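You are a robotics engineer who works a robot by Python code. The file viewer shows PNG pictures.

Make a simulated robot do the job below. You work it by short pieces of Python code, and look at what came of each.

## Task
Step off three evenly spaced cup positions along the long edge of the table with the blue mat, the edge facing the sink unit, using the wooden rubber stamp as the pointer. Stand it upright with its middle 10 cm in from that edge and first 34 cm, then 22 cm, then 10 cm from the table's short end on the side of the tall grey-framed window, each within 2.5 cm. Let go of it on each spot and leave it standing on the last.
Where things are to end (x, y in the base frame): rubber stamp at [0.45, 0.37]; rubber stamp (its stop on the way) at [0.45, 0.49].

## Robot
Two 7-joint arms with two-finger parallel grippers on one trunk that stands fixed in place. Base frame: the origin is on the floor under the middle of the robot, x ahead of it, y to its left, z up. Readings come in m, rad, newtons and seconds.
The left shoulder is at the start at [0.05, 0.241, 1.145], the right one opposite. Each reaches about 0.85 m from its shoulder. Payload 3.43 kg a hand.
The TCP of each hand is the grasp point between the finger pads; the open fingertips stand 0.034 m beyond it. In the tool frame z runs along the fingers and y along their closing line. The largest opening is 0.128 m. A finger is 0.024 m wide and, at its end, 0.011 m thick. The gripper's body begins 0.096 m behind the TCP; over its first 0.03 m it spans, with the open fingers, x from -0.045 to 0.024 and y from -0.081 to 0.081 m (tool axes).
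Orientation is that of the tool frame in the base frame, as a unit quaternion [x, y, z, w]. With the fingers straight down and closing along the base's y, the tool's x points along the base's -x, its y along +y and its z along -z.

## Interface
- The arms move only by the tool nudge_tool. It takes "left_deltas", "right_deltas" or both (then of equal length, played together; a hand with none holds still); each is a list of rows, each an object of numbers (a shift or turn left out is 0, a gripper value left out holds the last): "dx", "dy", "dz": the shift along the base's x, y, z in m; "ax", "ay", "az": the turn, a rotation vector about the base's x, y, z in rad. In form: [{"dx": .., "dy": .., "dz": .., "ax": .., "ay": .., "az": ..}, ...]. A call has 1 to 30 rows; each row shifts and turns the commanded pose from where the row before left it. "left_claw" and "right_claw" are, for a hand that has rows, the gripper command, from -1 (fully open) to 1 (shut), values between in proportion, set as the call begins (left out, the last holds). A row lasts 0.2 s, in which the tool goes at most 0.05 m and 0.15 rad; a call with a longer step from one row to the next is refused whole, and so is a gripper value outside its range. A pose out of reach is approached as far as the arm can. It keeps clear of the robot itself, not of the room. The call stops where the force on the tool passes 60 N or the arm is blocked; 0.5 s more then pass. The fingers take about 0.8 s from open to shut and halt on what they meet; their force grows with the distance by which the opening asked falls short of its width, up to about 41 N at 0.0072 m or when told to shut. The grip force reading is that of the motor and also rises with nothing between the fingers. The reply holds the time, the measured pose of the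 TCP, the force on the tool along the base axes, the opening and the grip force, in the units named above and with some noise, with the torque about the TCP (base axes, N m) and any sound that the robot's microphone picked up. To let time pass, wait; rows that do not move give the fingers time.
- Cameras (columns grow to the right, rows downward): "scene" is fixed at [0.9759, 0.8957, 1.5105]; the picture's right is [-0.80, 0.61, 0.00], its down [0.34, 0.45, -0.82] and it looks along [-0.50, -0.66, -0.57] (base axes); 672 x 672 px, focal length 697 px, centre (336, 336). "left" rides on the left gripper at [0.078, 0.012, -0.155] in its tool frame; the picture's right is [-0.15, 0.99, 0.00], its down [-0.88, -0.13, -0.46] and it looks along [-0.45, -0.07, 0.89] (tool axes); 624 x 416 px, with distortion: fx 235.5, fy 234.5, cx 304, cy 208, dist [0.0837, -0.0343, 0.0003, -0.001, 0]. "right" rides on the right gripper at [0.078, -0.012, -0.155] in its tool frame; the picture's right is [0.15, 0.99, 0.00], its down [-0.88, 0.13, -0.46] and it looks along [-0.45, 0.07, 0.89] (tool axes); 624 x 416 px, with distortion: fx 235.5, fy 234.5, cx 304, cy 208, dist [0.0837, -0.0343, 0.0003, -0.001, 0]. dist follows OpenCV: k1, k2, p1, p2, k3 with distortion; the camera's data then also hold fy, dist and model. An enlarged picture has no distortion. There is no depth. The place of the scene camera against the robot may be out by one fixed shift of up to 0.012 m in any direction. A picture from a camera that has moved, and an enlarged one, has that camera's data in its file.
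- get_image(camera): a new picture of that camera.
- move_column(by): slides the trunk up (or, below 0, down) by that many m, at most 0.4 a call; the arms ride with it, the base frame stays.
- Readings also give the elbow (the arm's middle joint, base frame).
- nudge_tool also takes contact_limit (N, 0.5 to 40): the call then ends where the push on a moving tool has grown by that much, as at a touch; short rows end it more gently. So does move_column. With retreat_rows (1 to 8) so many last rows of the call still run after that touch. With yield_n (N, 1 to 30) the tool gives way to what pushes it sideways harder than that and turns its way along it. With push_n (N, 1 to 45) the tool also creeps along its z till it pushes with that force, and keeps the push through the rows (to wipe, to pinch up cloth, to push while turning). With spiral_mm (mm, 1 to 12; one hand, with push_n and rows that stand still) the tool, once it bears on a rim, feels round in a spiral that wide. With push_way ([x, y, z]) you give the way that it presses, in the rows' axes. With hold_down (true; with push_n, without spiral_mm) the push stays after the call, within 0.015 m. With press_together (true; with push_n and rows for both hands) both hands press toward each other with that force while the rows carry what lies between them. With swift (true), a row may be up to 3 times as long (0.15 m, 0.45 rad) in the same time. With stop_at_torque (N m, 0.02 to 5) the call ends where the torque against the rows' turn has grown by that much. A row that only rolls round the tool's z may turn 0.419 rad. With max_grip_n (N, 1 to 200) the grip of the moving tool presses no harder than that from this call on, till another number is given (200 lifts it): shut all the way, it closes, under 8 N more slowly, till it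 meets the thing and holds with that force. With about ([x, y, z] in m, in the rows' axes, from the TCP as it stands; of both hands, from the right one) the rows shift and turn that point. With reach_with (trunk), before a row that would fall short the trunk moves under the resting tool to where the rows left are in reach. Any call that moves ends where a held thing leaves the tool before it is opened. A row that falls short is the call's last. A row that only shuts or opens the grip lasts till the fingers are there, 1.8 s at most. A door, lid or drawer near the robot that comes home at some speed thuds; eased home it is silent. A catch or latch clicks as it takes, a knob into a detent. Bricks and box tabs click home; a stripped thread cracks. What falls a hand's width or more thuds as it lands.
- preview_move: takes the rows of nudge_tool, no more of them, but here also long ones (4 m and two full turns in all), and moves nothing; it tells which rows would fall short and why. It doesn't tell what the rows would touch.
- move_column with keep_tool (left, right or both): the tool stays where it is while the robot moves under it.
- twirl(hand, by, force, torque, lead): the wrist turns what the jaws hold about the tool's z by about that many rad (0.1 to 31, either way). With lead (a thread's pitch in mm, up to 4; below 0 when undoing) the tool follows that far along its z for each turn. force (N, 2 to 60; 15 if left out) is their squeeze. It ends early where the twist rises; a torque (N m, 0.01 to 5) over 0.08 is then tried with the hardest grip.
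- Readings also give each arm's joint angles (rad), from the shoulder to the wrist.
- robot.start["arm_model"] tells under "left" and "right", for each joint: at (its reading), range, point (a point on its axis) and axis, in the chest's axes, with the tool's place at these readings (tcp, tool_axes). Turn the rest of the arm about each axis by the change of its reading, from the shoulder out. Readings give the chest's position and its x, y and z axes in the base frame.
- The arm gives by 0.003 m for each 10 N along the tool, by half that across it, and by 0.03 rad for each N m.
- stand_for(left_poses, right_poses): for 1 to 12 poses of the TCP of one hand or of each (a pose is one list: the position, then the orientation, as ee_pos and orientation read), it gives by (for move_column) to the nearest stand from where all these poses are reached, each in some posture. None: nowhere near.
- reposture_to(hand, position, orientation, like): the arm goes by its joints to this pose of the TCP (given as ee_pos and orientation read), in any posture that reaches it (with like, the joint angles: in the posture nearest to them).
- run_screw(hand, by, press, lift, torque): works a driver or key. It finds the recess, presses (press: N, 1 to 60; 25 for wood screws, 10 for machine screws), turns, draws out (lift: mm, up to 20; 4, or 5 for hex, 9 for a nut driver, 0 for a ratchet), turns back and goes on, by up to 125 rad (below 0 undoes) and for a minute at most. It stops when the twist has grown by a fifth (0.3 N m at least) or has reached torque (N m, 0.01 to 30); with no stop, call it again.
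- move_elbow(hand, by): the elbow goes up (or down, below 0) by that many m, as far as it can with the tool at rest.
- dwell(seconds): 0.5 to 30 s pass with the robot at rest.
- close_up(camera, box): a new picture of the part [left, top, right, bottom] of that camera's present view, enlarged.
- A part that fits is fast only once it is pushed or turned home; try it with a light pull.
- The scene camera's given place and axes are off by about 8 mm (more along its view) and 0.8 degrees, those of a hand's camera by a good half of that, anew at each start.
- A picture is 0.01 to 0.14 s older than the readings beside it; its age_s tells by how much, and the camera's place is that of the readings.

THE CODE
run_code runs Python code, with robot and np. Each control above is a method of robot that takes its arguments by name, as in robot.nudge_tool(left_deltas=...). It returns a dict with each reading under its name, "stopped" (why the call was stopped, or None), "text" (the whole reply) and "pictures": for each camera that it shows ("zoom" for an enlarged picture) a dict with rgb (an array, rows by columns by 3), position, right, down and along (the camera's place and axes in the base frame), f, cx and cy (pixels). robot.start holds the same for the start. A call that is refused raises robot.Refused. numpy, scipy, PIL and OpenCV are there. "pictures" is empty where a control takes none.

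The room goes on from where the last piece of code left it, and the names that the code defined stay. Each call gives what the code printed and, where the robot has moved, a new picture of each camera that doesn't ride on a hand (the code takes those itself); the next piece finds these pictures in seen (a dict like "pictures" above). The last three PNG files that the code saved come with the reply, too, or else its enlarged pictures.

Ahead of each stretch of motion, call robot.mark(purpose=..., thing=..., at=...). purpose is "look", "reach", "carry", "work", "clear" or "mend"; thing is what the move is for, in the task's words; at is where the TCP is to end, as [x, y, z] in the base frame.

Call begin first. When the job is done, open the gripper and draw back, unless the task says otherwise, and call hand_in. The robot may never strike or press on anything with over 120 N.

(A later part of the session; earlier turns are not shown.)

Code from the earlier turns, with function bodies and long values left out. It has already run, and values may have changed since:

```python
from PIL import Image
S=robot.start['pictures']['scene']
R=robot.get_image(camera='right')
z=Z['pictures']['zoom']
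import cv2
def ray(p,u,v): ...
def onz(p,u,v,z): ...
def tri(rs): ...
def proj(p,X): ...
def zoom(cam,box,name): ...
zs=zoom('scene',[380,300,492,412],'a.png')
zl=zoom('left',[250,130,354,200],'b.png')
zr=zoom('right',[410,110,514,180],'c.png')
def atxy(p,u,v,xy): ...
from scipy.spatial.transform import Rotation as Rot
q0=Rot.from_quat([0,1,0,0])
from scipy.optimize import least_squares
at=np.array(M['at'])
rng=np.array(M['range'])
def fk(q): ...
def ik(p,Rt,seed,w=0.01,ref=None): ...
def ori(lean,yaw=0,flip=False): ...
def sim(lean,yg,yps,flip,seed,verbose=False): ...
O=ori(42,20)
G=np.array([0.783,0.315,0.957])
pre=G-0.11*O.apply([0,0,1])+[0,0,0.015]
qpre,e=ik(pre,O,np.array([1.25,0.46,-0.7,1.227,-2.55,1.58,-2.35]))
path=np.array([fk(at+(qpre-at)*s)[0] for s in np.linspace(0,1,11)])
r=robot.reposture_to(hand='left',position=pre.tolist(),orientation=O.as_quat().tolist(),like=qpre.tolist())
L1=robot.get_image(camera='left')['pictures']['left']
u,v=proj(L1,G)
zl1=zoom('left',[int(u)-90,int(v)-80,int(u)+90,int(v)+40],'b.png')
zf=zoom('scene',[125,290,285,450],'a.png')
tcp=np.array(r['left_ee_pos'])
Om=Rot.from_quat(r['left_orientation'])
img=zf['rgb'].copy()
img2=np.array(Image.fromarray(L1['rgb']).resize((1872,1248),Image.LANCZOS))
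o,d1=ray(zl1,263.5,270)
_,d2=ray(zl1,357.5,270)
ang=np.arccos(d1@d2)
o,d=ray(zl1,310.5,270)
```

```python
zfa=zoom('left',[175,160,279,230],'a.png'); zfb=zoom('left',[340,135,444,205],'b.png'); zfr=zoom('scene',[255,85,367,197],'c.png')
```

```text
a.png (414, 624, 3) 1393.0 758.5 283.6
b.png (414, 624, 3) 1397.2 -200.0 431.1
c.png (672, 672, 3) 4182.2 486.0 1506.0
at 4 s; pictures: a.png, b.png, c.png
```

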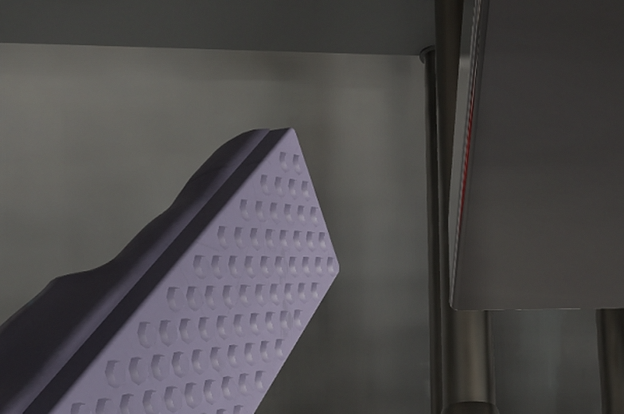

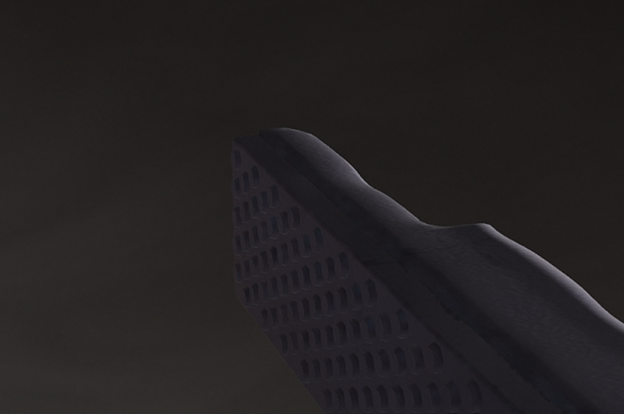

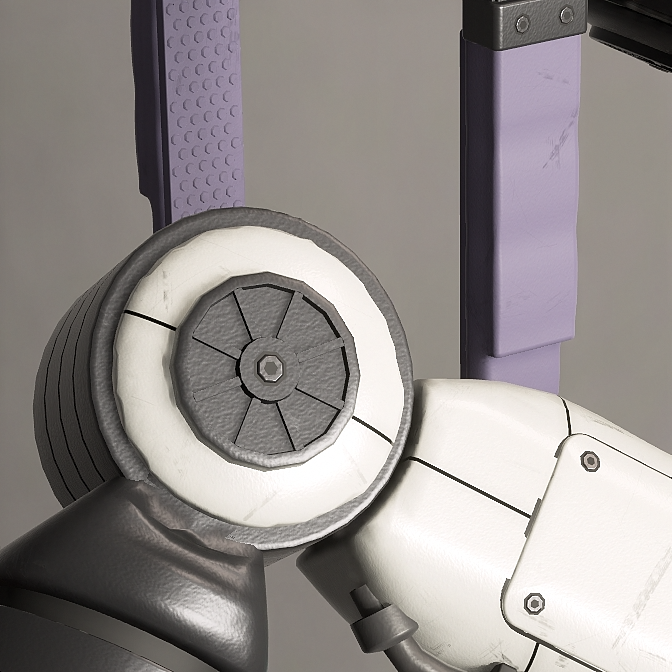

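```python
def corr(p,c):
    B=np.array([p['right'],p['down'],p['along']]).T
    B2=B@Rot.from_rotvec(c[3:]).as_matrix()
    q=dict(p); q['position']=p['position']+B@c[:3]; q['right'],q['down'],q['along']=B2.T; return q
T=lambda v: tcp+Om.apply(v)
s0=robot.start
TL=lambda v: np.array(s0['left_ee_pos'])+q0.apply(v); TR=lambda v: np.array(s0['right_ee_pos'])+q0.apply(v)
R0=R['pictures']['right']
def res(x):
    cs,cl,cr=x[:6],x[6:12],x[12:18]; K=x[18:21]; C=x[21:24]; hw,hl,kr=x[24:27]
    o=[cs[:3]/0.008,cs[3:]/0.01,cl[:3]/0.003,cl[3:]/0.006,cr[:3]/0.003,cr[3:]/0.006]
    def ob(p,c,X,uv,s): o.append((proj(corr(p,c),X)-uv)/s)
    ob(zf,cs,T([-.012,-.064,.034]),(121,263),4); ob(zf,cs,T([.012,-.064,.034]),(176,278),4)
    ob(zf,cs,T([-.012,.064,.034]),(490,429),4); ob(zf,cs,T([.012,.075,.034]),(569,454),5)
    ob(S,cs,TR([.012,-.064,.034]),(296,143),1.5); ob(S,cs,TR([.012,.075,.034]),(347,168),1.5)
    ob(S,cs,TL([.012,-.064,.034]),(463,204),1.5); ob(S,cs,TL([.012,.075,.034]),(541,239),1.5)
    ob(zfa,cl,T([.012,-.064,.034]),(293,125),6); ob(zfa,cl,T([-.012,-.064,.034]),(341,270),6)
    ob(zfb,cl,T([.012,.064,.034]),(231,138),6); ob(zfb,cl,T([-.012,.064,.034]),(236,298),6)
    ob(R0,cr,TR([.012,-.064,.034]),(224,161),1.5); ob(R0,cr,TR([.012,.064,.034]),(379.5,183.5),1.5)
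    ob(z,cs,K,(281,188),3); ob(zl1,cl,K,(310.5,270),1.5)
    ob(zs,cs,C,(308,235),6); ob(zl,cl,C,(181,219),4); ob(zr,cr,C,(340,203),4)
    b=lambda sx,sy: np.array([K[0]+sx*hw,K[1]+sy*hl,C[2]])
    ob(z,cs,b(1,1),(328,548),5); ob(z,cs,b(-1,1),(452,484),5)
    ob(zl1,cl,b(-1,-1),(221,87),3); ob(zl1,cl,b(-1,1),(379,104),3)
    o.append([(2*kr/np.linalg.norm(K-corr(zl1,cl)['position'])-0.1106)/0.002, (2*kr/np.linalg.norm(K-corr(z,cs)['position'])-np.arccos(ray(z,194,188)[1]@ray(z,368,188)[1]))/0.0006])
    return np.concatenate(o)
x0=np.r_[np.zeros(18),G,0.345,0.27,0.892,0.013,0.03,0.017]
sol=least_squares(res,x0,x_scale=0.01); x=sol.x; sdv=np.sqrt(np.diag(np.linalg.inv(sol.jac.T@sol.jac)))
np.set_printoptions(precision=4)
cs,cl=x[:6],x[6:12]; K=x[18:21]; C=x[21:24]
print(x[:18].reshape(3,6)); print('knob',K,sdv[18:21],'corner',C,sdv[21:24],x[24:]); print(sol.fun.round(1))
d=K-tcp
print(robot.preview_move(left_deltas=[dict(dx=d[0],dy=d[1],dz=d[2]),dict(dz=0.04),dict(dx=0.45-K[0],dy=0.61-K[1]),dict(dz=-0.04),dict(dy=-0.12),dict(dy=-0.12),dict(dz=0.1,dx=-0.02)])['text'])
```

```text
[[-0.0182 -0.0023  0.006  -0.0065 -0.0049 -0.0044]
 [ 0.0013  0.004   0.0021 -0.0014 -0.0011  0.0024]
 [ 0.0017  0.0018  0.0033 -0.0032  0.0031  0.0019]]
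knob [0.7857 0.316  0.9597] [0.0007 0.0007 0.0008] corner [0.3462 0.2716 0.8963] [0.0012 0.0012 0.0011] [0.0131 0.0285 0.0158]
[-2.3 -0.3  0.8 -0.6 -0.5 -0.4  0.4  1.3  0.7 -0.2 -0.2  0.4  0.6  0.6  1.1 -0.5  0.5  0.3  0.3  0.3  0.2  0.2 -0.7 -0.4 -0.1 -0.1  0.4  0.4  0.7  0.6 -0.3
 -0.9 -0.3 -0.3  0.4 -0.3  0.3  0.   0.1  0.3 -0.5  0.4  0.8  0.3 -0.8 -0.4 -0.2  0.3  0.1  0.2  0.1  0.2 -0.3 -0.1  0.2  0.2  0.2 -0.3 -0.1 -0.1 -0.2 -0.4
  0.  -0.1  0.2 -0.2]
every row is in reach
at 4 s; pictures: scene
```

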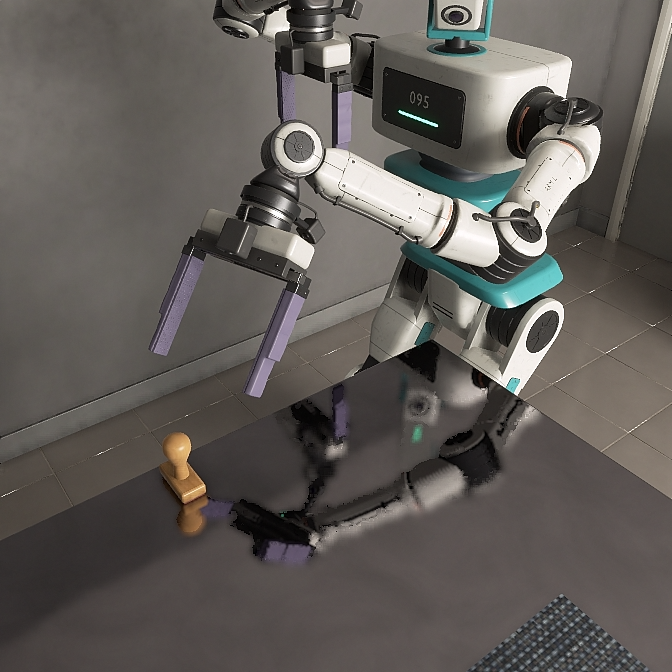

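```python
def rows_along(pts,step=0.035,nmin=3):
    pts=np.array(pts,float); s=np.r_[0,np.cumsum(np.linalg.norm(np.diff(pts,axis=0),axis=1))]
    n=max(nmin,int(np.ceil(s[-1]*1.35/step)))
    t=np.linspace(0,1,n+1); e=(0.3*t+0.7*(3*t**2-2*t**3))*s[-1]
    W=np.array([np.interp(e,s,pts[:,i]) for i in range(3)]).T
    return [dict(dx=float(a),dy=float(b),dz=float(c)) for a,b,c in np.diff(W,axis=0)]
def brief(r): print(r['stopped'],{k:r[k] for k in ('time','left_ee_pos','left_orientation','left_ft_force','left_grip_width','left_grip_force','left_joint angles','left_elbow')}); print([l for l in r['text'].split('\n') if not l.startswith(('left_','right_','time','trunk','chest'))])
OPEN=1-2*0.07/0.128
robot.mark(purpose='reach',thing='wooden rubber stamp',at=K.tolist())
r=robot.nudge_tool(left_deltas=rows_along([tcp,K],0.03),left_claw=OPEN); brief(r)
zl2=zoom('left',[214,100,394,270],'b.png'); zs2=zoom('scene',[110,380,250,520],'a.png')
print(proj(corr(zl2,cl),K),proj(corr(zl2,cl),r['left_ee_pos']))
```

```text
None {'time': 5.5, 'left_ee_pos': [0.7861, 0.3183, 0.96], 'left_orientation': [-0.162, 0.919, 0.062, 0.353], 'left_ft_force': [-0.3, 0.6, -0.4], 'left_grip_width': 0.0705, 'left_grip_force': 0.0, 'left_joint angles': [1.388, 0.323, -1.025, 0.67, -2.503, 1.127, -2.464], 'left_elbow': [0.3451, 0.3213, 1.0989]}
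["left joints allow a turn about the tool's z of: [0.524, -5.585]"]
b.png (414, 624, 3) 577.7 311.7 261.8
a.png (672, 672, 3) 3345.8 1084.8 -211.2
[298.6536 243.4711] [305.9995 244.7998]
at 6 s; pictures: scene, b.png, a.png
```

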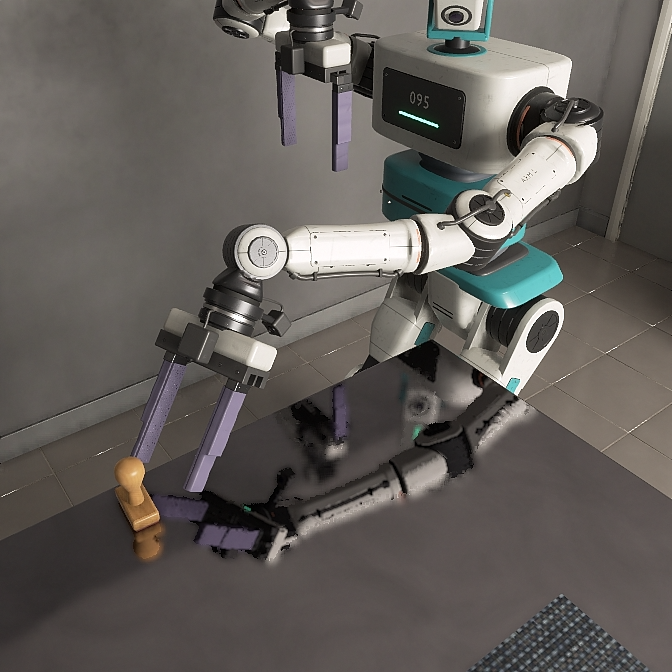

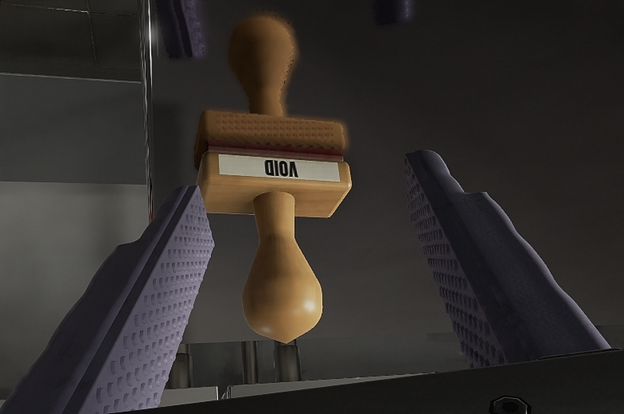

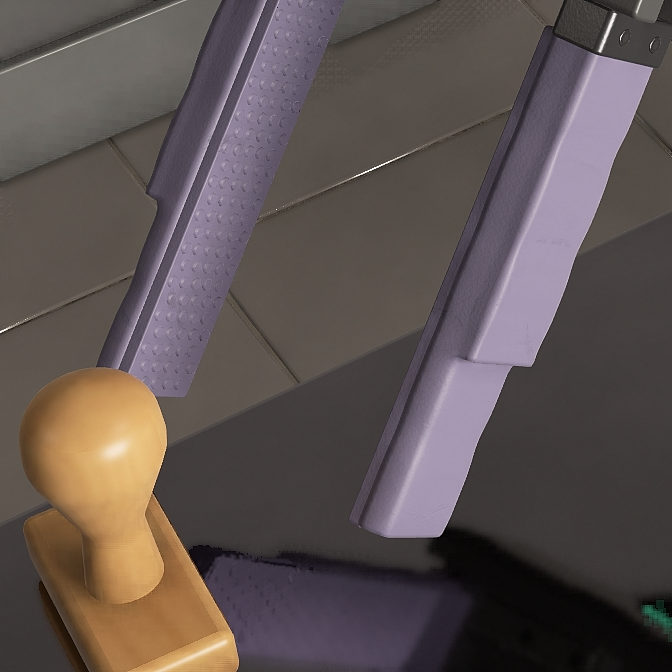

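```python
zs3=zoom('scene',[80,440,192,552],'a.png'); zl3=zoom('left',[214,100,394,270],'b.png')
print(tri([ray(corr(zs2,cs),94,439),ray(corr(zl2,cl),283.5,302)]))
K2,_=tri([ray(corr(zs2,cs),94,439),ray(corr(zl2,cl),283.5,302)])
print(onz(corr(zs2,cs),94,439,K[2]), proj(corr(zs3,cs),K2))
```

```text
a.png (672, 672, 3) 4182.2 1536.0 -624.0
b.png (414, 624, 3) 577.7 311.7 261.8
(array([0.8434, 0.322 , 0.96  ]), [np.float64(0.0010603090052516628), np.float64(0.0010603090052519412)])
[0.8436 0.3204 0.9597] [301.9976 192.3308]
at 6 s; pictures: a.png, b.png
```

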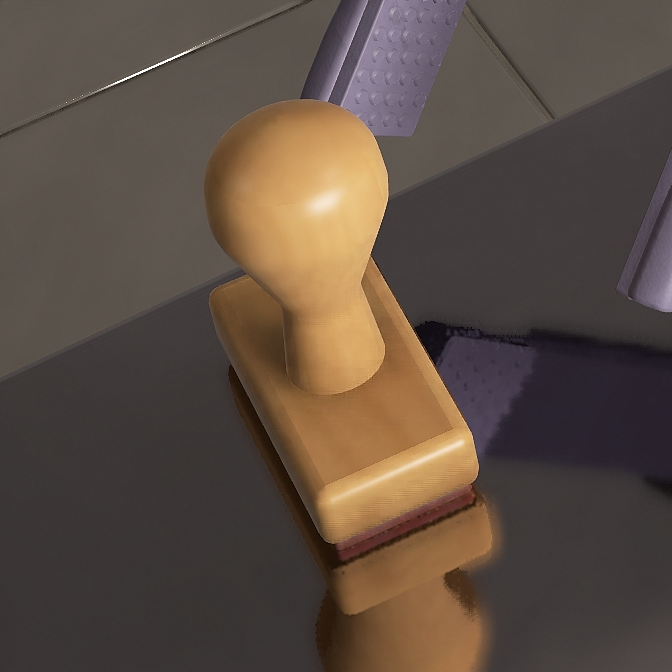

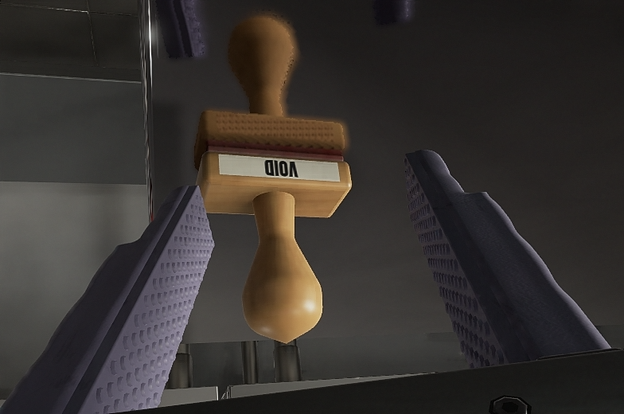

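```python
K2,e=tri([ray(corr(zs3,cs),296.5,190),ray(corr(zl3,cl),283.5,302)]); print(K2,e)
a,b,c=[onz(corr(zs3,cs),*uv,C[2]) for uv in [(340,563),(476,501),(229,364)]]; print(a,b,c,(b+c)/2,np.degrees(np.arctan2(*(a-b)[1::-1])),np.degrees(np.arctan2(*(a-c)[1::-1])))
qn=np.array(r['left_joint angles']); tcp=np.array(r['left_ee_pos']); Om=Rot.from_quat(r['left_orientation'])
SP=[np.array([0.448,y,K2[2]]) for y in (0.611,0.491,0.371)]
def plan(lean,off,yg,ys,verbose=False):
    W=[(K2,yg),(K2+[-.015,0,.035],yg),(SP[0]+[0,0,.035],ys[0]),(SP[0],ys[0]),(SP[1],ys[1]),(SP[2],ys[2]),(SP[2]+[0,0,0.1],ys[2])]
    qq=qn.copy(); lp,lo=tcp,Om; out=[]; rows=[]
    for k,y in W:
        o=ori(lean,y); p=k-off*o.apply([0,0,1]); rv=(o*lo.inv()).as_rotvec()
        for s in np.linspace(0,1,5)[1:]:
            qq,e=ik(lp+(p-lp)*s,Rot.from_rotvec(rv*s)*lo,qq)
        rows.append(dict(zip(('dx','dy','dz','ax','ay','az'),map(float,np.r_[p-lp,rv]))))
        lp,lo=p,o; m=np.minimum(qq-rng[:,0],rng[:,1]-qq)
        out.append('%.2f/j%d'%(m.min(),m.argmin()+1)+('!' if e>0.01 else '')+' j6=%.2f'%qq[5])
        if verbose: print(p,qq,fk(qq)[2][3],fk(qq)[2][5])
    print(lean,off,yg,ys,out,robot.preview_move(left_deltas=rows)['text'])
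for a_ in [(55,0.012,10,(30,15,-10)),(58,0.012,10,(30,15,-10)),(55,0.015,8,(30,15,-5)),(58,0.012,5,(30,15,-10)),(60,0.01,5,(32,15,-15)),(56,0.014,5,(35,15,-10))]:
    plan(*a_)
```

```text
[0.8437 0.3221 0.9599] [np.float64(0.0010446713800544049), np.float64(0.0010446713800542826)]
[0.8588 0.3485 0.8963] [0.8328 0.3502 0.8963] [0.8562 0.2912 0.8963] [0.8445 0.3207 0.8963] -3.7406017275614456 87.40159065875936
55 0.012 10 (30, 15, -10) ['0.36/j5 j6=0.75', '0.35/j5 j6=0.89', '0.45/j4 j6=0.74', '0.35/j5 j6=0.69', '0.21/j4 j6=0.69', '0.12/j4 j6=0.46', '0.13/j4 j6=0.60'] every row is in reach
58 0.012 10 (30, 15, -10) ['0.29/j5 j6=0.73', '0.29/j5 j6=0.85', '0.36/j5 j6=0.70', '0.20/j5 j6=0.68', '0.11/j5 j6=0.67', '0.12/j4 j6=0.40', '0.11/j4 j6=0.34'] every row is in reach
55 0.015 8 (30, 15, -5) ['0.33/j7 j6=0.76', '0.38/j5 j6=0.88', '0.44/j4 j6=0.74', '0.35/j5 j6=0.70', '0.20/j4 j6=0.69', '0.07/j4 j6=0.59', '0.08/j4 j6=0.76'] every row is in reach
58 0.012 5 (30, 15, -10) ['0.30/j7 j6=0.68', '0.36/j7 j6=0.80', '0.36/j5 j6=0.70', '0.19/j5 j6=0.67', '0.11/j5 j6=0.66', '0.12/j4 j6=0.40', '0.11/j4 j6=0.30'] every row is in reach
60 0.01 5 (32, 15, -15) ['0.35/j7 j6=0.65', '0.36/j5 j6=0.77', '0.24/j5 j6=0.73', '0.08/j5 j6=0.72', '0.05/j5 j6=0.68', '0.17/j4 j6=0.25', '0.15/j4 j6=0.05'] every row is in reach
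56 0.014 5 (35, 15, -10) ['0.26/j7 j6=0.72', '0.32/j7 j6=0.84', '0.41/j5 j6=0.85', '0.26/j5 j6=0.81', '0.20/j4 j6=0.67', '0.12/j4 j6=0.42', '0.12/j4 j6=0.39'] every row is in reach
at 6 s; pictures: scene
```

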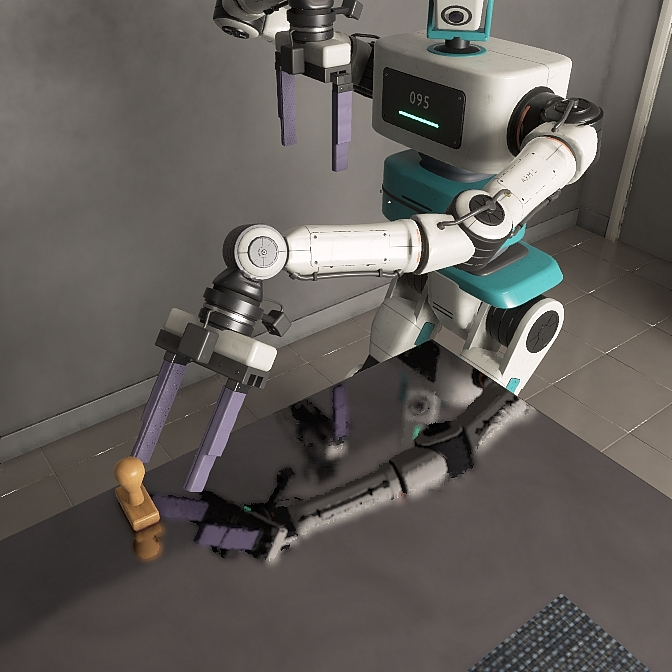

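```python
def rows6(pts,o0,o1,step=0.035,nmin=3):
    rv=(o1*o0.inv()).as_rotvec()
    rows=rows_along(pts,step,max(nmin,int(np.ceil(np.linalg.norm(rv)*1.4/0.11))))
    w=np.array([np.linalg.norm([d['dx'],d['dy'],d['dz']]) for d in rows]); w/=w.sum()
    for d,k in zip(rows,w): d.update(ax=float(rv[0]*k),ay=float(rv[1]*k),az=float(rv[2]*k))
    return rows
Og=ori(55,10); Pg=K2-0.012*Og.apply([0,0,1])
robot.mark(purpose='reach',thing='wooden rubber stamp',at=Pg.tolist())
r=robot.nudge_tool(left_deltas=rows6([tcp,Pg],Om,Og,0.02,5)); brief(r); print(Pg)
zs4=zoom('scene',[70,410,210,550],'a.png'); zl4=zoom('left',[214,100,394,270],'b.png')
print(proj(corr(zl4,cl),K2),proj(corr(zl4,cl),np.array(r['left_ee_pos'])+Rot.from_quat(r['left_orientation']).apply([0,0,.012])),proj(corr(zs4,cs),K2))
```

```text
None {'time': 6.9, 'left_ee_pos': [0.835, 0.32, 0.9663], 'left_orientation': [-0.077, 0.884, 0.041, 0.459], 'left_ft_force': [0.4, 0.9, 0.0], 'left_grip_width': 0.0705, 'left_grip_force': 0.0, 'left_joint angles': [1.379, 0.326, -1.122, 0.562, -2.435, 0.738, -2.595], 'left_elbow': [0.3457, 0.3231, 1.0988]}
["left joints allow a turn about the tool's z of: [0.524, -5.76]"]
[0.834  0.3204 0.9668]
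a.png (672, 672, 3) 3345.8 1276.8 -355.2
b.png (414, 624, 3) 577.7 311.7 261.8
[306.7757 229.1045] [305.242  228.3774] [288.7245 298.8322]
at 7 s; pictures: scene, a.png, b.png
```

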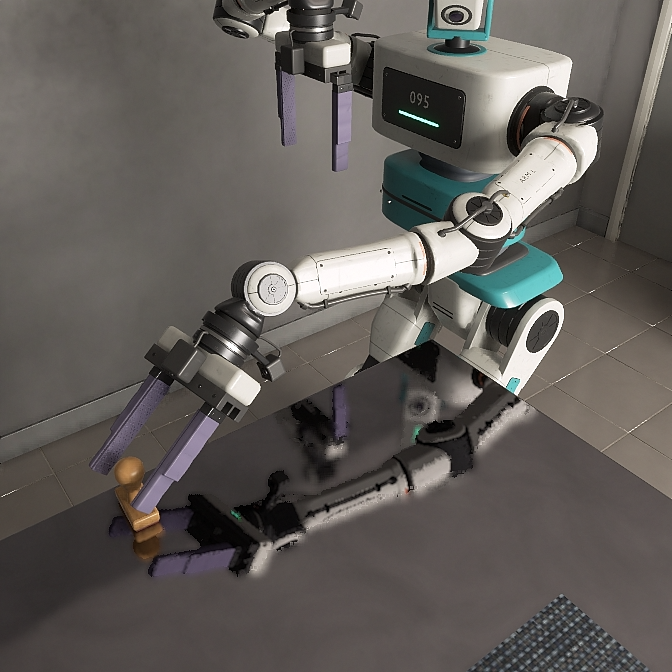

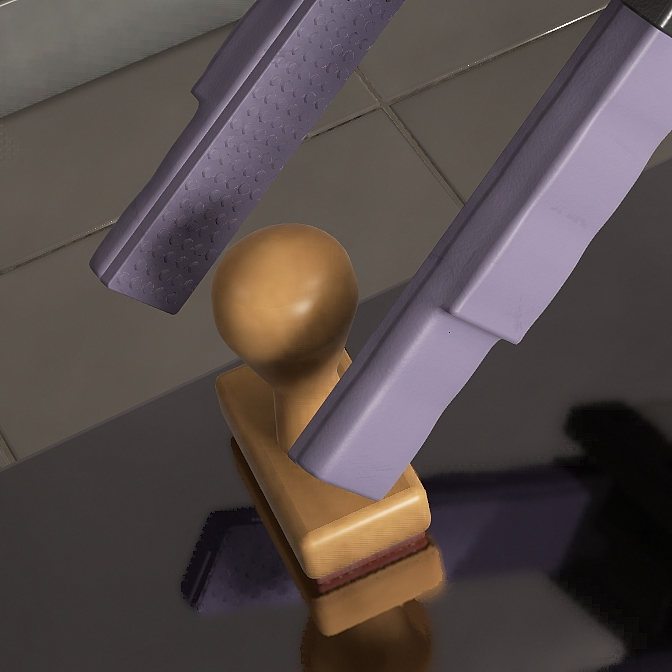

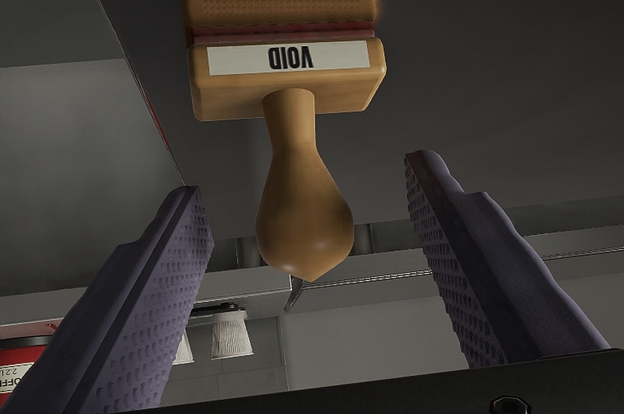

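```python
robot.mark(purpose='reach',thing='wooden rubber stamp',at=Pg.tolist())
r=robot.nudge_tool(left_deltas=[{}],left_claw=1,max_grip_n=20); brief(r)
zs5=zoom('scene',[70,410,210,550],'a.png'); zl5=zoom('left',[214,80,394,250],'b.png')
```

```text
None {'time': 9.2, 'left_ee_pos': [0.835, 0.3197, 0.9663], 'left_orientation': [-0.077, 0.884, 0.041, 0.459], 'left_ft_force': [0.1, 0.7, 0.2], 'left_grip_width': 0.0302, 'left_grip_force': 17.1, 'left_joint angles': [1.379, 0.326, -1.122, 0.562, -2.435, 0.737, -2.595], 'left_elbow': [0.3457, 0.3231, 1.0988]}
["left joints allow a turn about the tool's z of: [0.524, -5.76]"]
a.png (672, 672, 3) 3345.8 1276.8 -355.2
b.png (414, 624, 3) 580.2 311.7 310.2
at 9 s; pictures: scene, a.png, b.png
```

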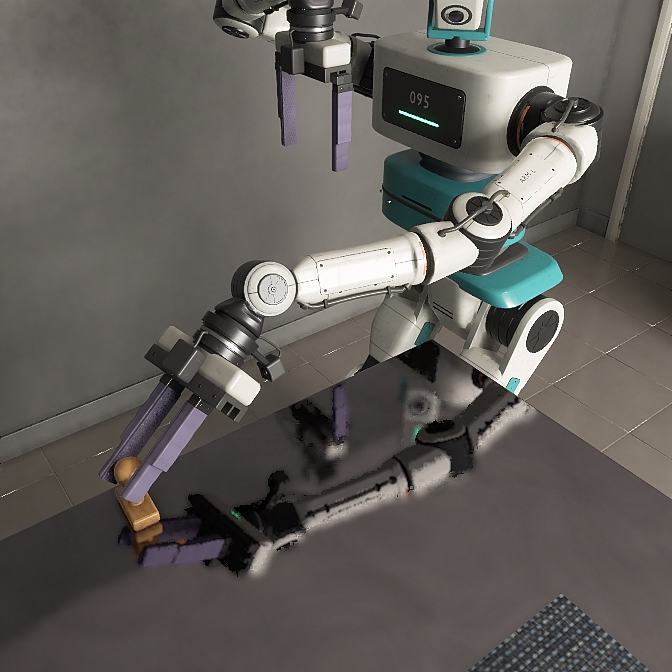

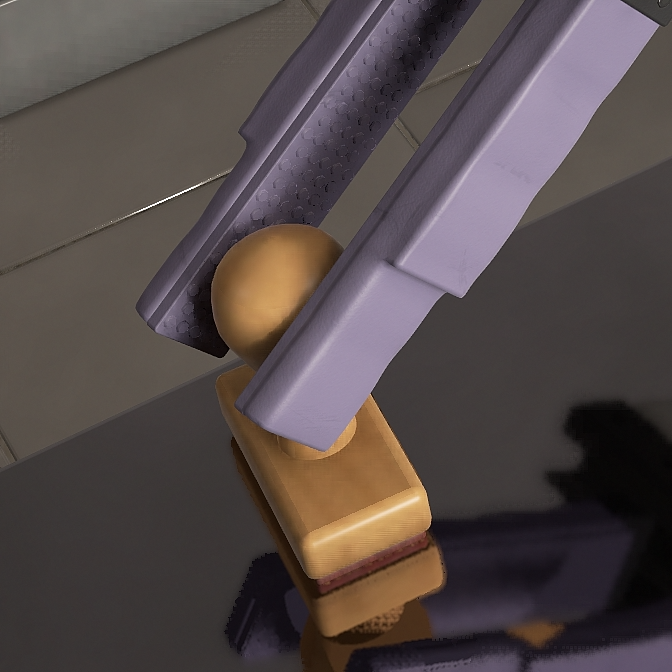

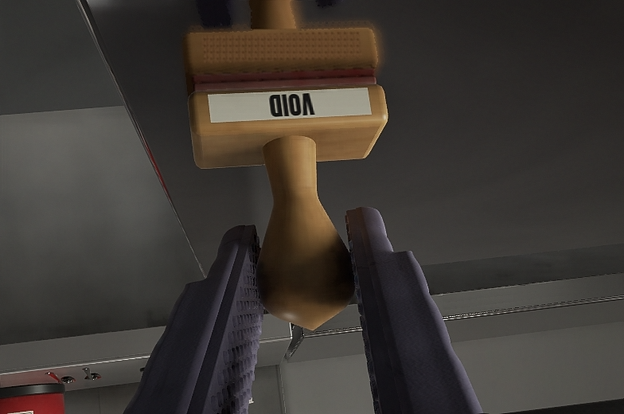

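```python
print('edges',[onz(corr(S,cs),*uv,C[2]) for uv in [(431,339),(0,541),(672,499),(562,595)]])
def arc(p0,p1,h0,h1,lead=0.12):
    p0=np.array(p0);p1=np.array(p1); d=p1-p0; d[2]=0
    c=[p0,p0+[0,0,h0]+lead*d,p1+[0,0,h1]-lead*d,p1]; t=np.linspace(0,1,60)[:,None]
    return (1-t)**3*c[0]+3*t*(1-t)**2*c[1]+3*t*t*(1-t)*c[2]+t**3*c[3]
tcp=np.array(r['left_ee_pos']); Om=Rot.from_quat(r['left_orientation']); ZG=tcp[2]
koff=Om.inv().apply(K2-tcp); koff[1]=0; print(koff)
O1=Rot.from_rotvec([0,0,np.radians(20)])*Om
P1=SP[0]-O1.apply(koff); P1[2]=ZG
rows=rows6(arc(tcp,P1+[0,0,0.01],0.08,0.07),Om,O1,0.04)
pv=robot.preview_move(left_deltas=rows)['text']; print(len(rows),pv,P1)
assert 'every row' in pv
robot.mark(purpose='carry',thing='wooden rubber stamp',at=P1.tolist())
r=robot.nudge_tool(left_deltas=rows); brief(r)
u,v=proj(corr(S,cs),SP[0]); u=int(u);v=int(v)
zs6=zoom('scene',[u-80,v-60,u+80,v+100],'a.png'); zl6=zoom('left',[214,80,394,250],'b.png')
```

```text
edges [array([0.3459, 0.2705, 0.8963]), array([0.9809, 0.2688, 0.8963]), array([0.3452, 0.6718, 0.8963]), array([0.5492, 0.6764, 0.8963])]
[0.0001 0.     0.011 ]
18 every row is in reach [0.4402 0.6065 0.9663]
None {'time': 13.2, 'left_ee_pos': [0.4395, 0.6061, 0.976], 'left_orientation': [-0.229, 0.857, 0.118, 0.445], 'left_ft_force': [-0.5, 0.0, -0.8], 'left_grip_width': 0.0302, 'left_grip_force': 17.4, 'left_joint angles': [0.995, 1.895, -1.25, 2.053, -2.464, 0.707, -1.876], 'left_elbow': [-0.0142, 0.5429, 1.1964]}
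["left joints allow a turn about the tool's z of: [1.92, -5.236]"]
a.png (672, 672, 3) 2927.6 -701.4 -298.2
b.png (414, 624, 3) 580.2 311.7 310.2
at 13 s; pictures: scene, a.png, b.png
```

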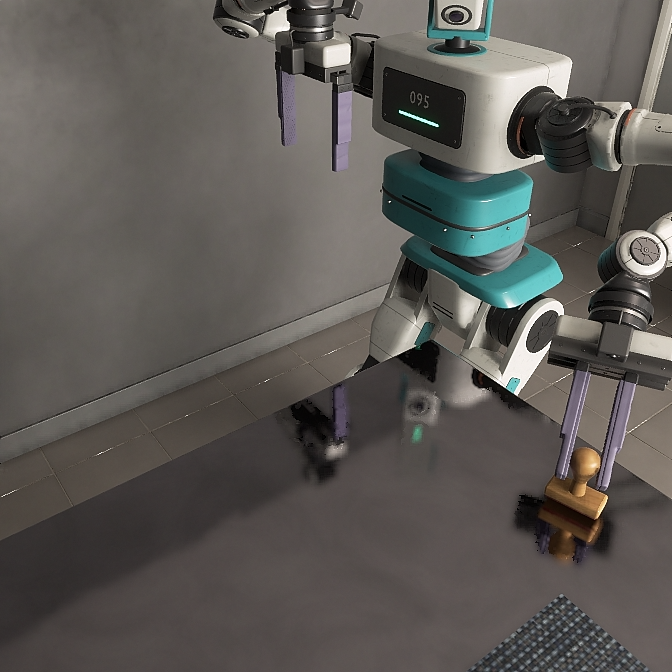

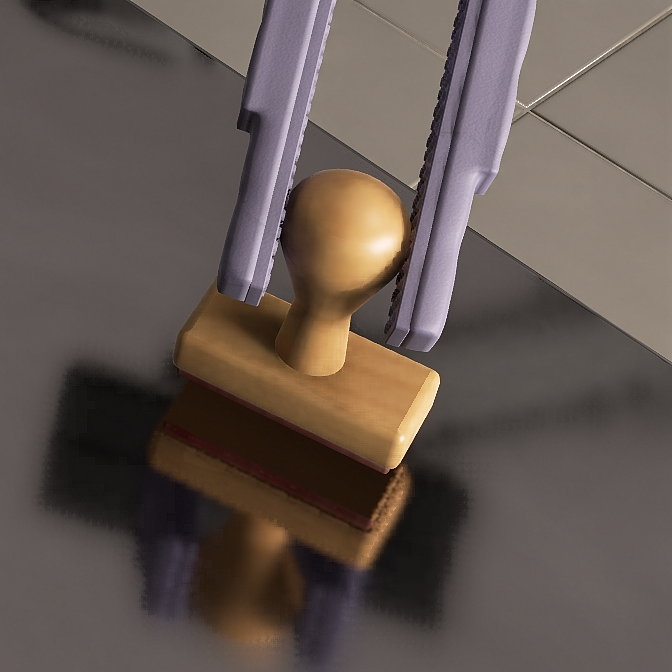

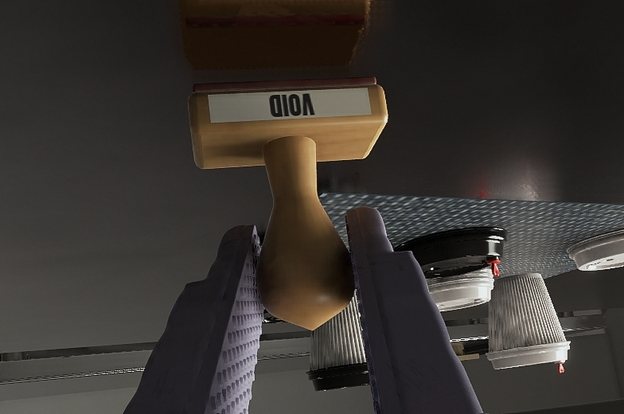

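```python
robot.mark(purpose='carry',thing='wooden rubber stamp',at=P1.tolist())
r=robot.nudge_tool(left_deltas=[dict(dz=-0.0045),dict(dz=-0.0035),dict(dz=-0.0017),dict(dz=-0.0008)],contact_limit=4); brief(r)
zs7=zoom('scene',[u-80,v-60,u+80,v+100],'a.png'); zl7=zoom('left',[214,80,394,250],'b.png')
```

```text
None {'time': 14.3, 'left_ee_pos': [0.4403, 0.6059, 0.9676], 'left_orientation': [-0.229, 0.858, 0.118, 0.445], 'left_ft_force': [0.0, 0.8, -0.5], 'left_grip_width': 0.0302, 'left_grip_force': 16.7, 'left_joint angles': [0.991, 1.887, -1.276, 2.047, -2.508, 0.693, -1.841], 'left_elbow': [-0.0152, 0.5421, 1.1893]}
["left joints allow a turn about the tool's z of: [1.92, -5.76]"]
a.png (672, 672, 3) 2927.6 -701.4 -298.2
b.png (414, 624, 3) 580.2 311.7 310.2
at 14 s; pictures: scene, a.png, b.png
```

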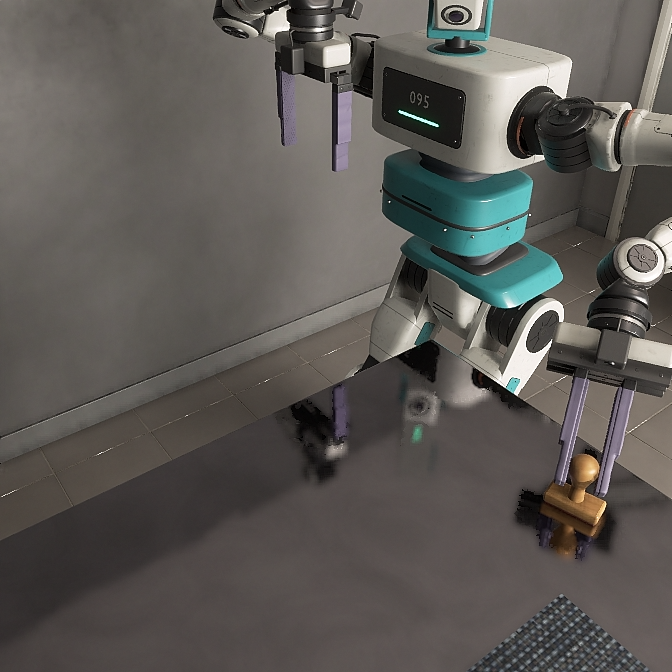

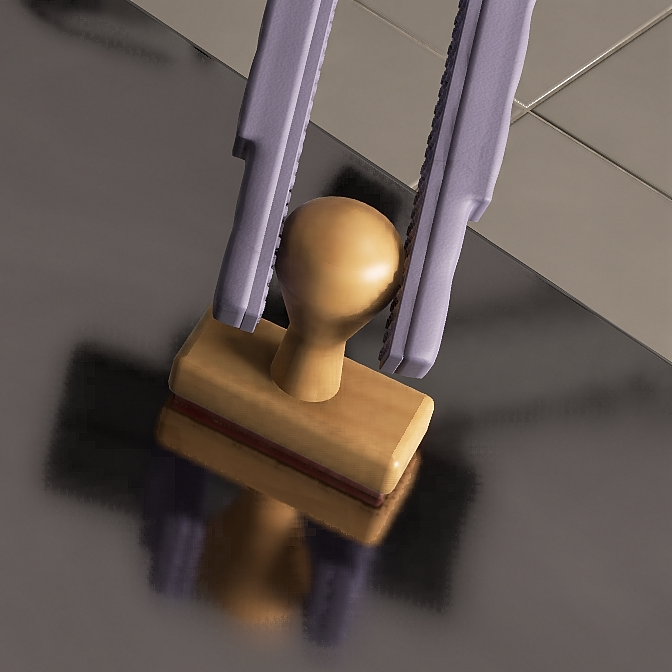

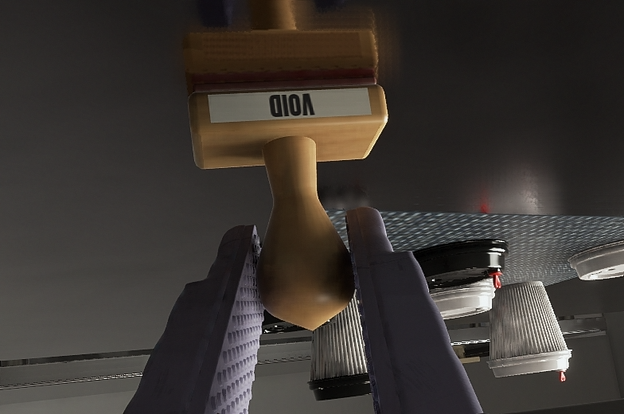

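```python
r=robot.nudge_tool(left_deltas=[dict(dz=-0.0015)],contact_limit=3); brief(r)
WIDE=1-2*0.10/0.128
robot.mark(purpose='clear',thing='wooden rubber stamp',at=list(r['left_ee_pos']))
r=robot.nudge_tool(left_deltas=[{}],left_claw=WIDE)
r=robot.dwell(seconds=1.2); brief(r)
zs8=zoom('scene',[u-80,v-60,u+80,v+100],'a.png'); zl8=zoom('left',[214,80,394,250],'b.png')
```

```text
stopped in row 1 (left hand): the force on the tool changed by as much as was asked; the commanded pose now lies on the row's line, as far along as the tool got {'time': 15.4, 'left_ee_pos': [0.4401, 0.606, 0.9675], 'left_orientation': [-0.229, 0.858, 0.119, 0.445], 'left_ft_force': [0.3, 0.0, 0.9], 'left_grip_width': 0.0302, 'left_grip_force': 16.2, 'left_joint angles': [0.991, 1.888, -1.276, 2.047, -2.508, 0.693, -1.841], 'left_elbow': [-0.0119, 0.5415, 1.1921]}
["left joints allow a turn about the tool's z of: [1.745, -5.76]", "stopped in row 1 (left hand): the force on the tool changed by as much as was asked; the commanded pose now lies on the row's line, as far along as the tool got"]
None {'time': 17.7, 'left_ee_pos': [0.44, 0.606, 0.9674], 'left_orientation': [-0.229, 0.858, 0.119, 0.445], 'left_ft_force': [0.3, -0.5, 0.3], 'left_grip_width': 0.1004, 'left_grip_force': 0.1, 'left_joint angles': [0.991, 1.888, -1.278, 2.047, -2.51, 0.693, -1.84], 'left_elbow': [-0.0119, 0.5415, 1.1921]}
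[]
a.png (672, 672, 3) 2927.6 -701.4 -298.2
b.png (414, 624, 3) 580.2 311.7 310.2
at 18 s; pictures: scene, a.png, b.png
```

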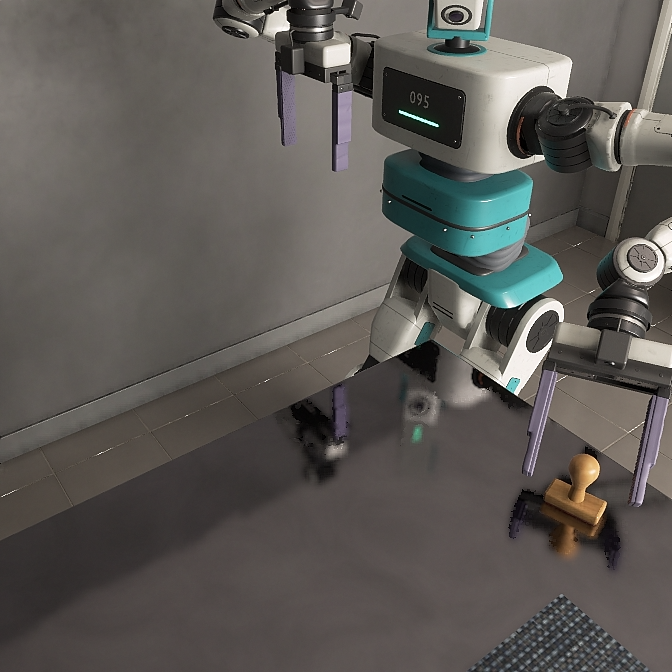

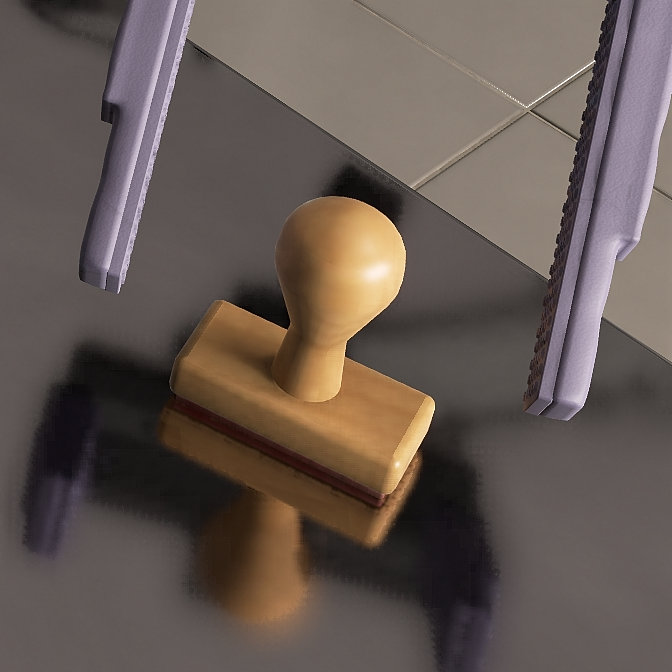

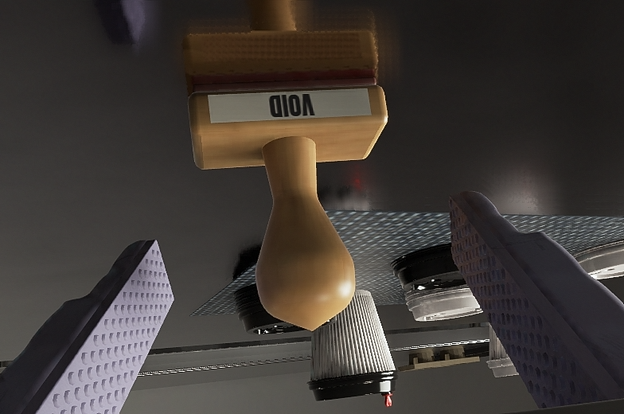

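```python
k1=onz(corr(zs8,cs),340,259,K2[2]); print('spot 1',k1,k1[:2]-C[:2])
assert np.abs(k1[:2]-C[:2]-[0.10,0.34]).max()<0.01
def step_to(sp,dyaw):
    global r
    robot.mark(purpose='reach',thing='wooden rubber stamp',at=list(r['left_ee_pos']))
    r=robot.nudge_tool(left_deltas=[{}],left_claw=1,max_grip_n=20); brief(r)
    assert 0.027<r['left_grip_width']<0.034
    tcp=np.array(r['left_ee_pos']); Om=Rot.from_quat(r['left_orientation'])
    On=Rot.from_rotvec([0,0,np.radians(dyaw)])*Om
    Pn=sp-On.apply(koff); Pn[2]=tcp[2]
    rows=rows6(arc(tcp,Pn+[0,0,0.008],0.04,0.035),Om,On,0.025)
    pv=robot.preview_move(left_deltas=rows)['text']; print(len(rows),pv,Pn); assert 'every row' in pv
    robot.mark(purpose='carry',thing='wooden rubber stamp',at=Pn.tolist())
    r=robot.nudge_tool(left_deltas=rows); brief(r); assert r['stopped'] is None
    r=robot.nudge_tool(left_deltas=[dict(dz=-0.004),dict(dz=-0.0028),dict(dz=-0.0015),dict(dz=-0.001)],contact_limit=3); brief(r)
step_to(SP[1],-20)
u,v=map(int,proj(corr(S,cs),SP[1]))
zs9=zoom('scene',[u-80,v-60,u+80,v+100],'a.png'); zl9=zoom('left',[214,80,394,250],'b.png')
```

```text
spot 1 [0.4486 0.6119 0.9599] [0.1024 0.3403]
None {'time': 21.3, 'left_ee_pos': [0.44, 0.606, 0.9674], 'left_orientation': [-0.229, 0.858, 0.119, 0.445], 'left_ft_force': [0.6, 0.3, 1.0], 'left_grip_width': 0.0304, 'left_grip_force': 17.0, 'left_joint angles': [0.991, 1.888, -1.278, 2.047, -2.51, 0.693, -1.84], 'left_elbow': [-0.0119, 0.5415, 1.1921]}
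["left joints allow a turn about the tool's z of: [1.745, -5.76]"]
8 every row is in reach [0.4392 0.4895 0.9674]
None {'time': 23.4, 'left_ee_pos': [0.4393, 0.4895, 0.9742], 'left_orientation': [-0.078, 0.884, 0.04, 0.46], 'left_ft_force': [-0.5, -0.5, 0.1], 'left_grip_width': 0.0304, 'left_grip_force': 17.1, 'left_joint angles': [0.962, 1.95, -1.248, 2.269, -2.485, 0.548, -1.972], 'left_elbow': [-0.0261, 0.5371, 1.2044]}
["left joints allow a turn about the tool's z of: [1.571, -5.934]"]
None {'time': 24.4, 'left_ee_pos': [0.439, 0.4907, 0.9659], 'left_orientation': [-0.078, 0.883, 0.04, 0.46], 'left_ft_force': [-0.3, 0.3, 3.2], 'left_grip_width': 0.0304, 'left_grip_force': 17.2, 'left_joint angles': [0.969, 1.934, -1.281, 2.262, -2.536, 0.543, -1.941], 'left_elbow': [-0.0219, 0.5364, 1.2017]}
["left joints allow a turn about the tool's z of: [1.396, -5.934]"]
a.png (672, 672, 3) 2927.6 -348.6 -54.6
b.png (414, 624, 3) 580.2 311.7 310.2
at 24 s; pictures: scene, a.png, b.png
```

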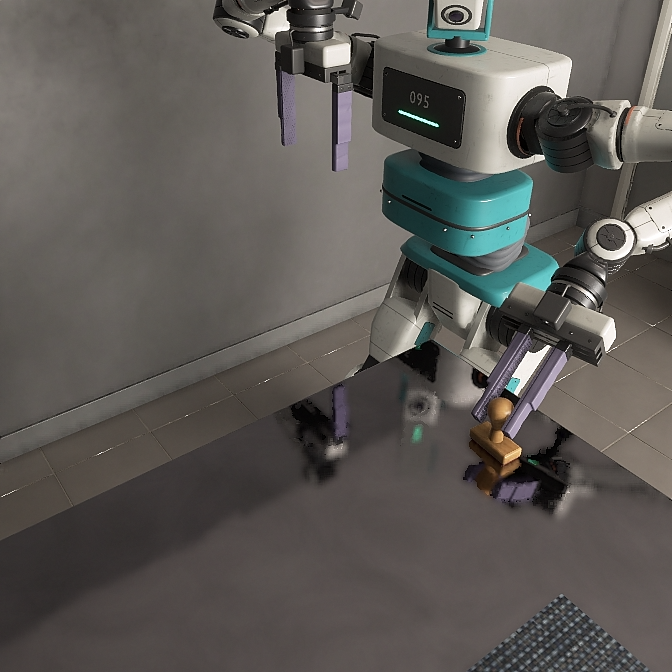

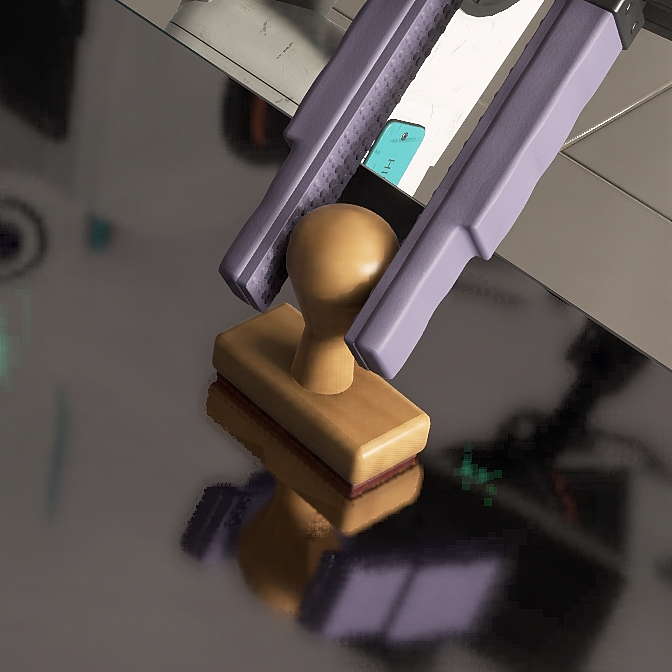

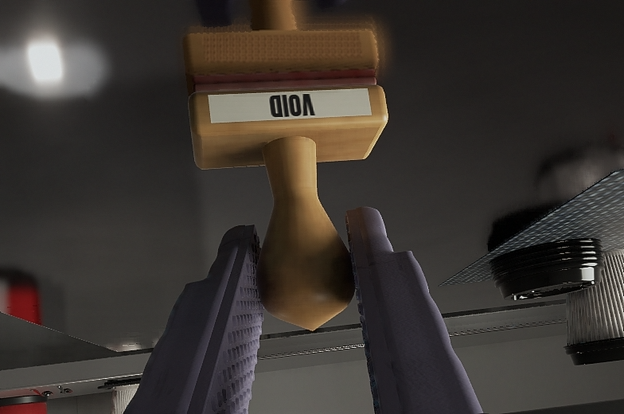

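```python
robot.mark(purpose='clear',thing='wooden rubber stamp',at=list(r['left_ee_pos']))
r=robot.nudge_tool(left_deltas=[{}],left_claw=WIDE)
r=robot.dwell(seconds=1.2); brief(r)
zs10=zoom('scene',[u-80,v-60,u+80,v+100],'a.png'); zl10=zoom('left',[214,80,394,250],'b.png')
for dy_ in (-15,-20,-24):
    print(dy_,robot.preview_move(left_deltas=[dict(dz=0.03,dy=-0.06,az=np.radians(dy_/2)),dict(dz=-0.03,dy=-0.056,az=np.radians(dy_/2)),dict(dz=0.12,dx=-0.02,dy=0.02)])['text'])
```

```text
None {'time': 26.8, 'left_ee_pos': [0.4391, 0.4903, 0.9648], 'left_orientation': [-0.078, 0.883, 0.041, 0.46], 'left_ft_force': [0.3, -0.5, -0.7], 'left_grip_width': 0.0994, 'left_grip_force': 0.2, 'left_joint angles': [0.972, 1.932, -1.285, 2.262, -2.545, 0.545, -1.936], 'left_elbow': [-0.0213, 0.5357, 1.2006]}
[]
a.png (672, 672, 3) 2927.6 -348.6 -54.6
b.png (414, 624, 3) 580.2 311.7 310.2
-15 every row is in reach
-20 every row is in reach
-24 every row is in reach
at 27 s; pictures: scene, a.png, b.png
```

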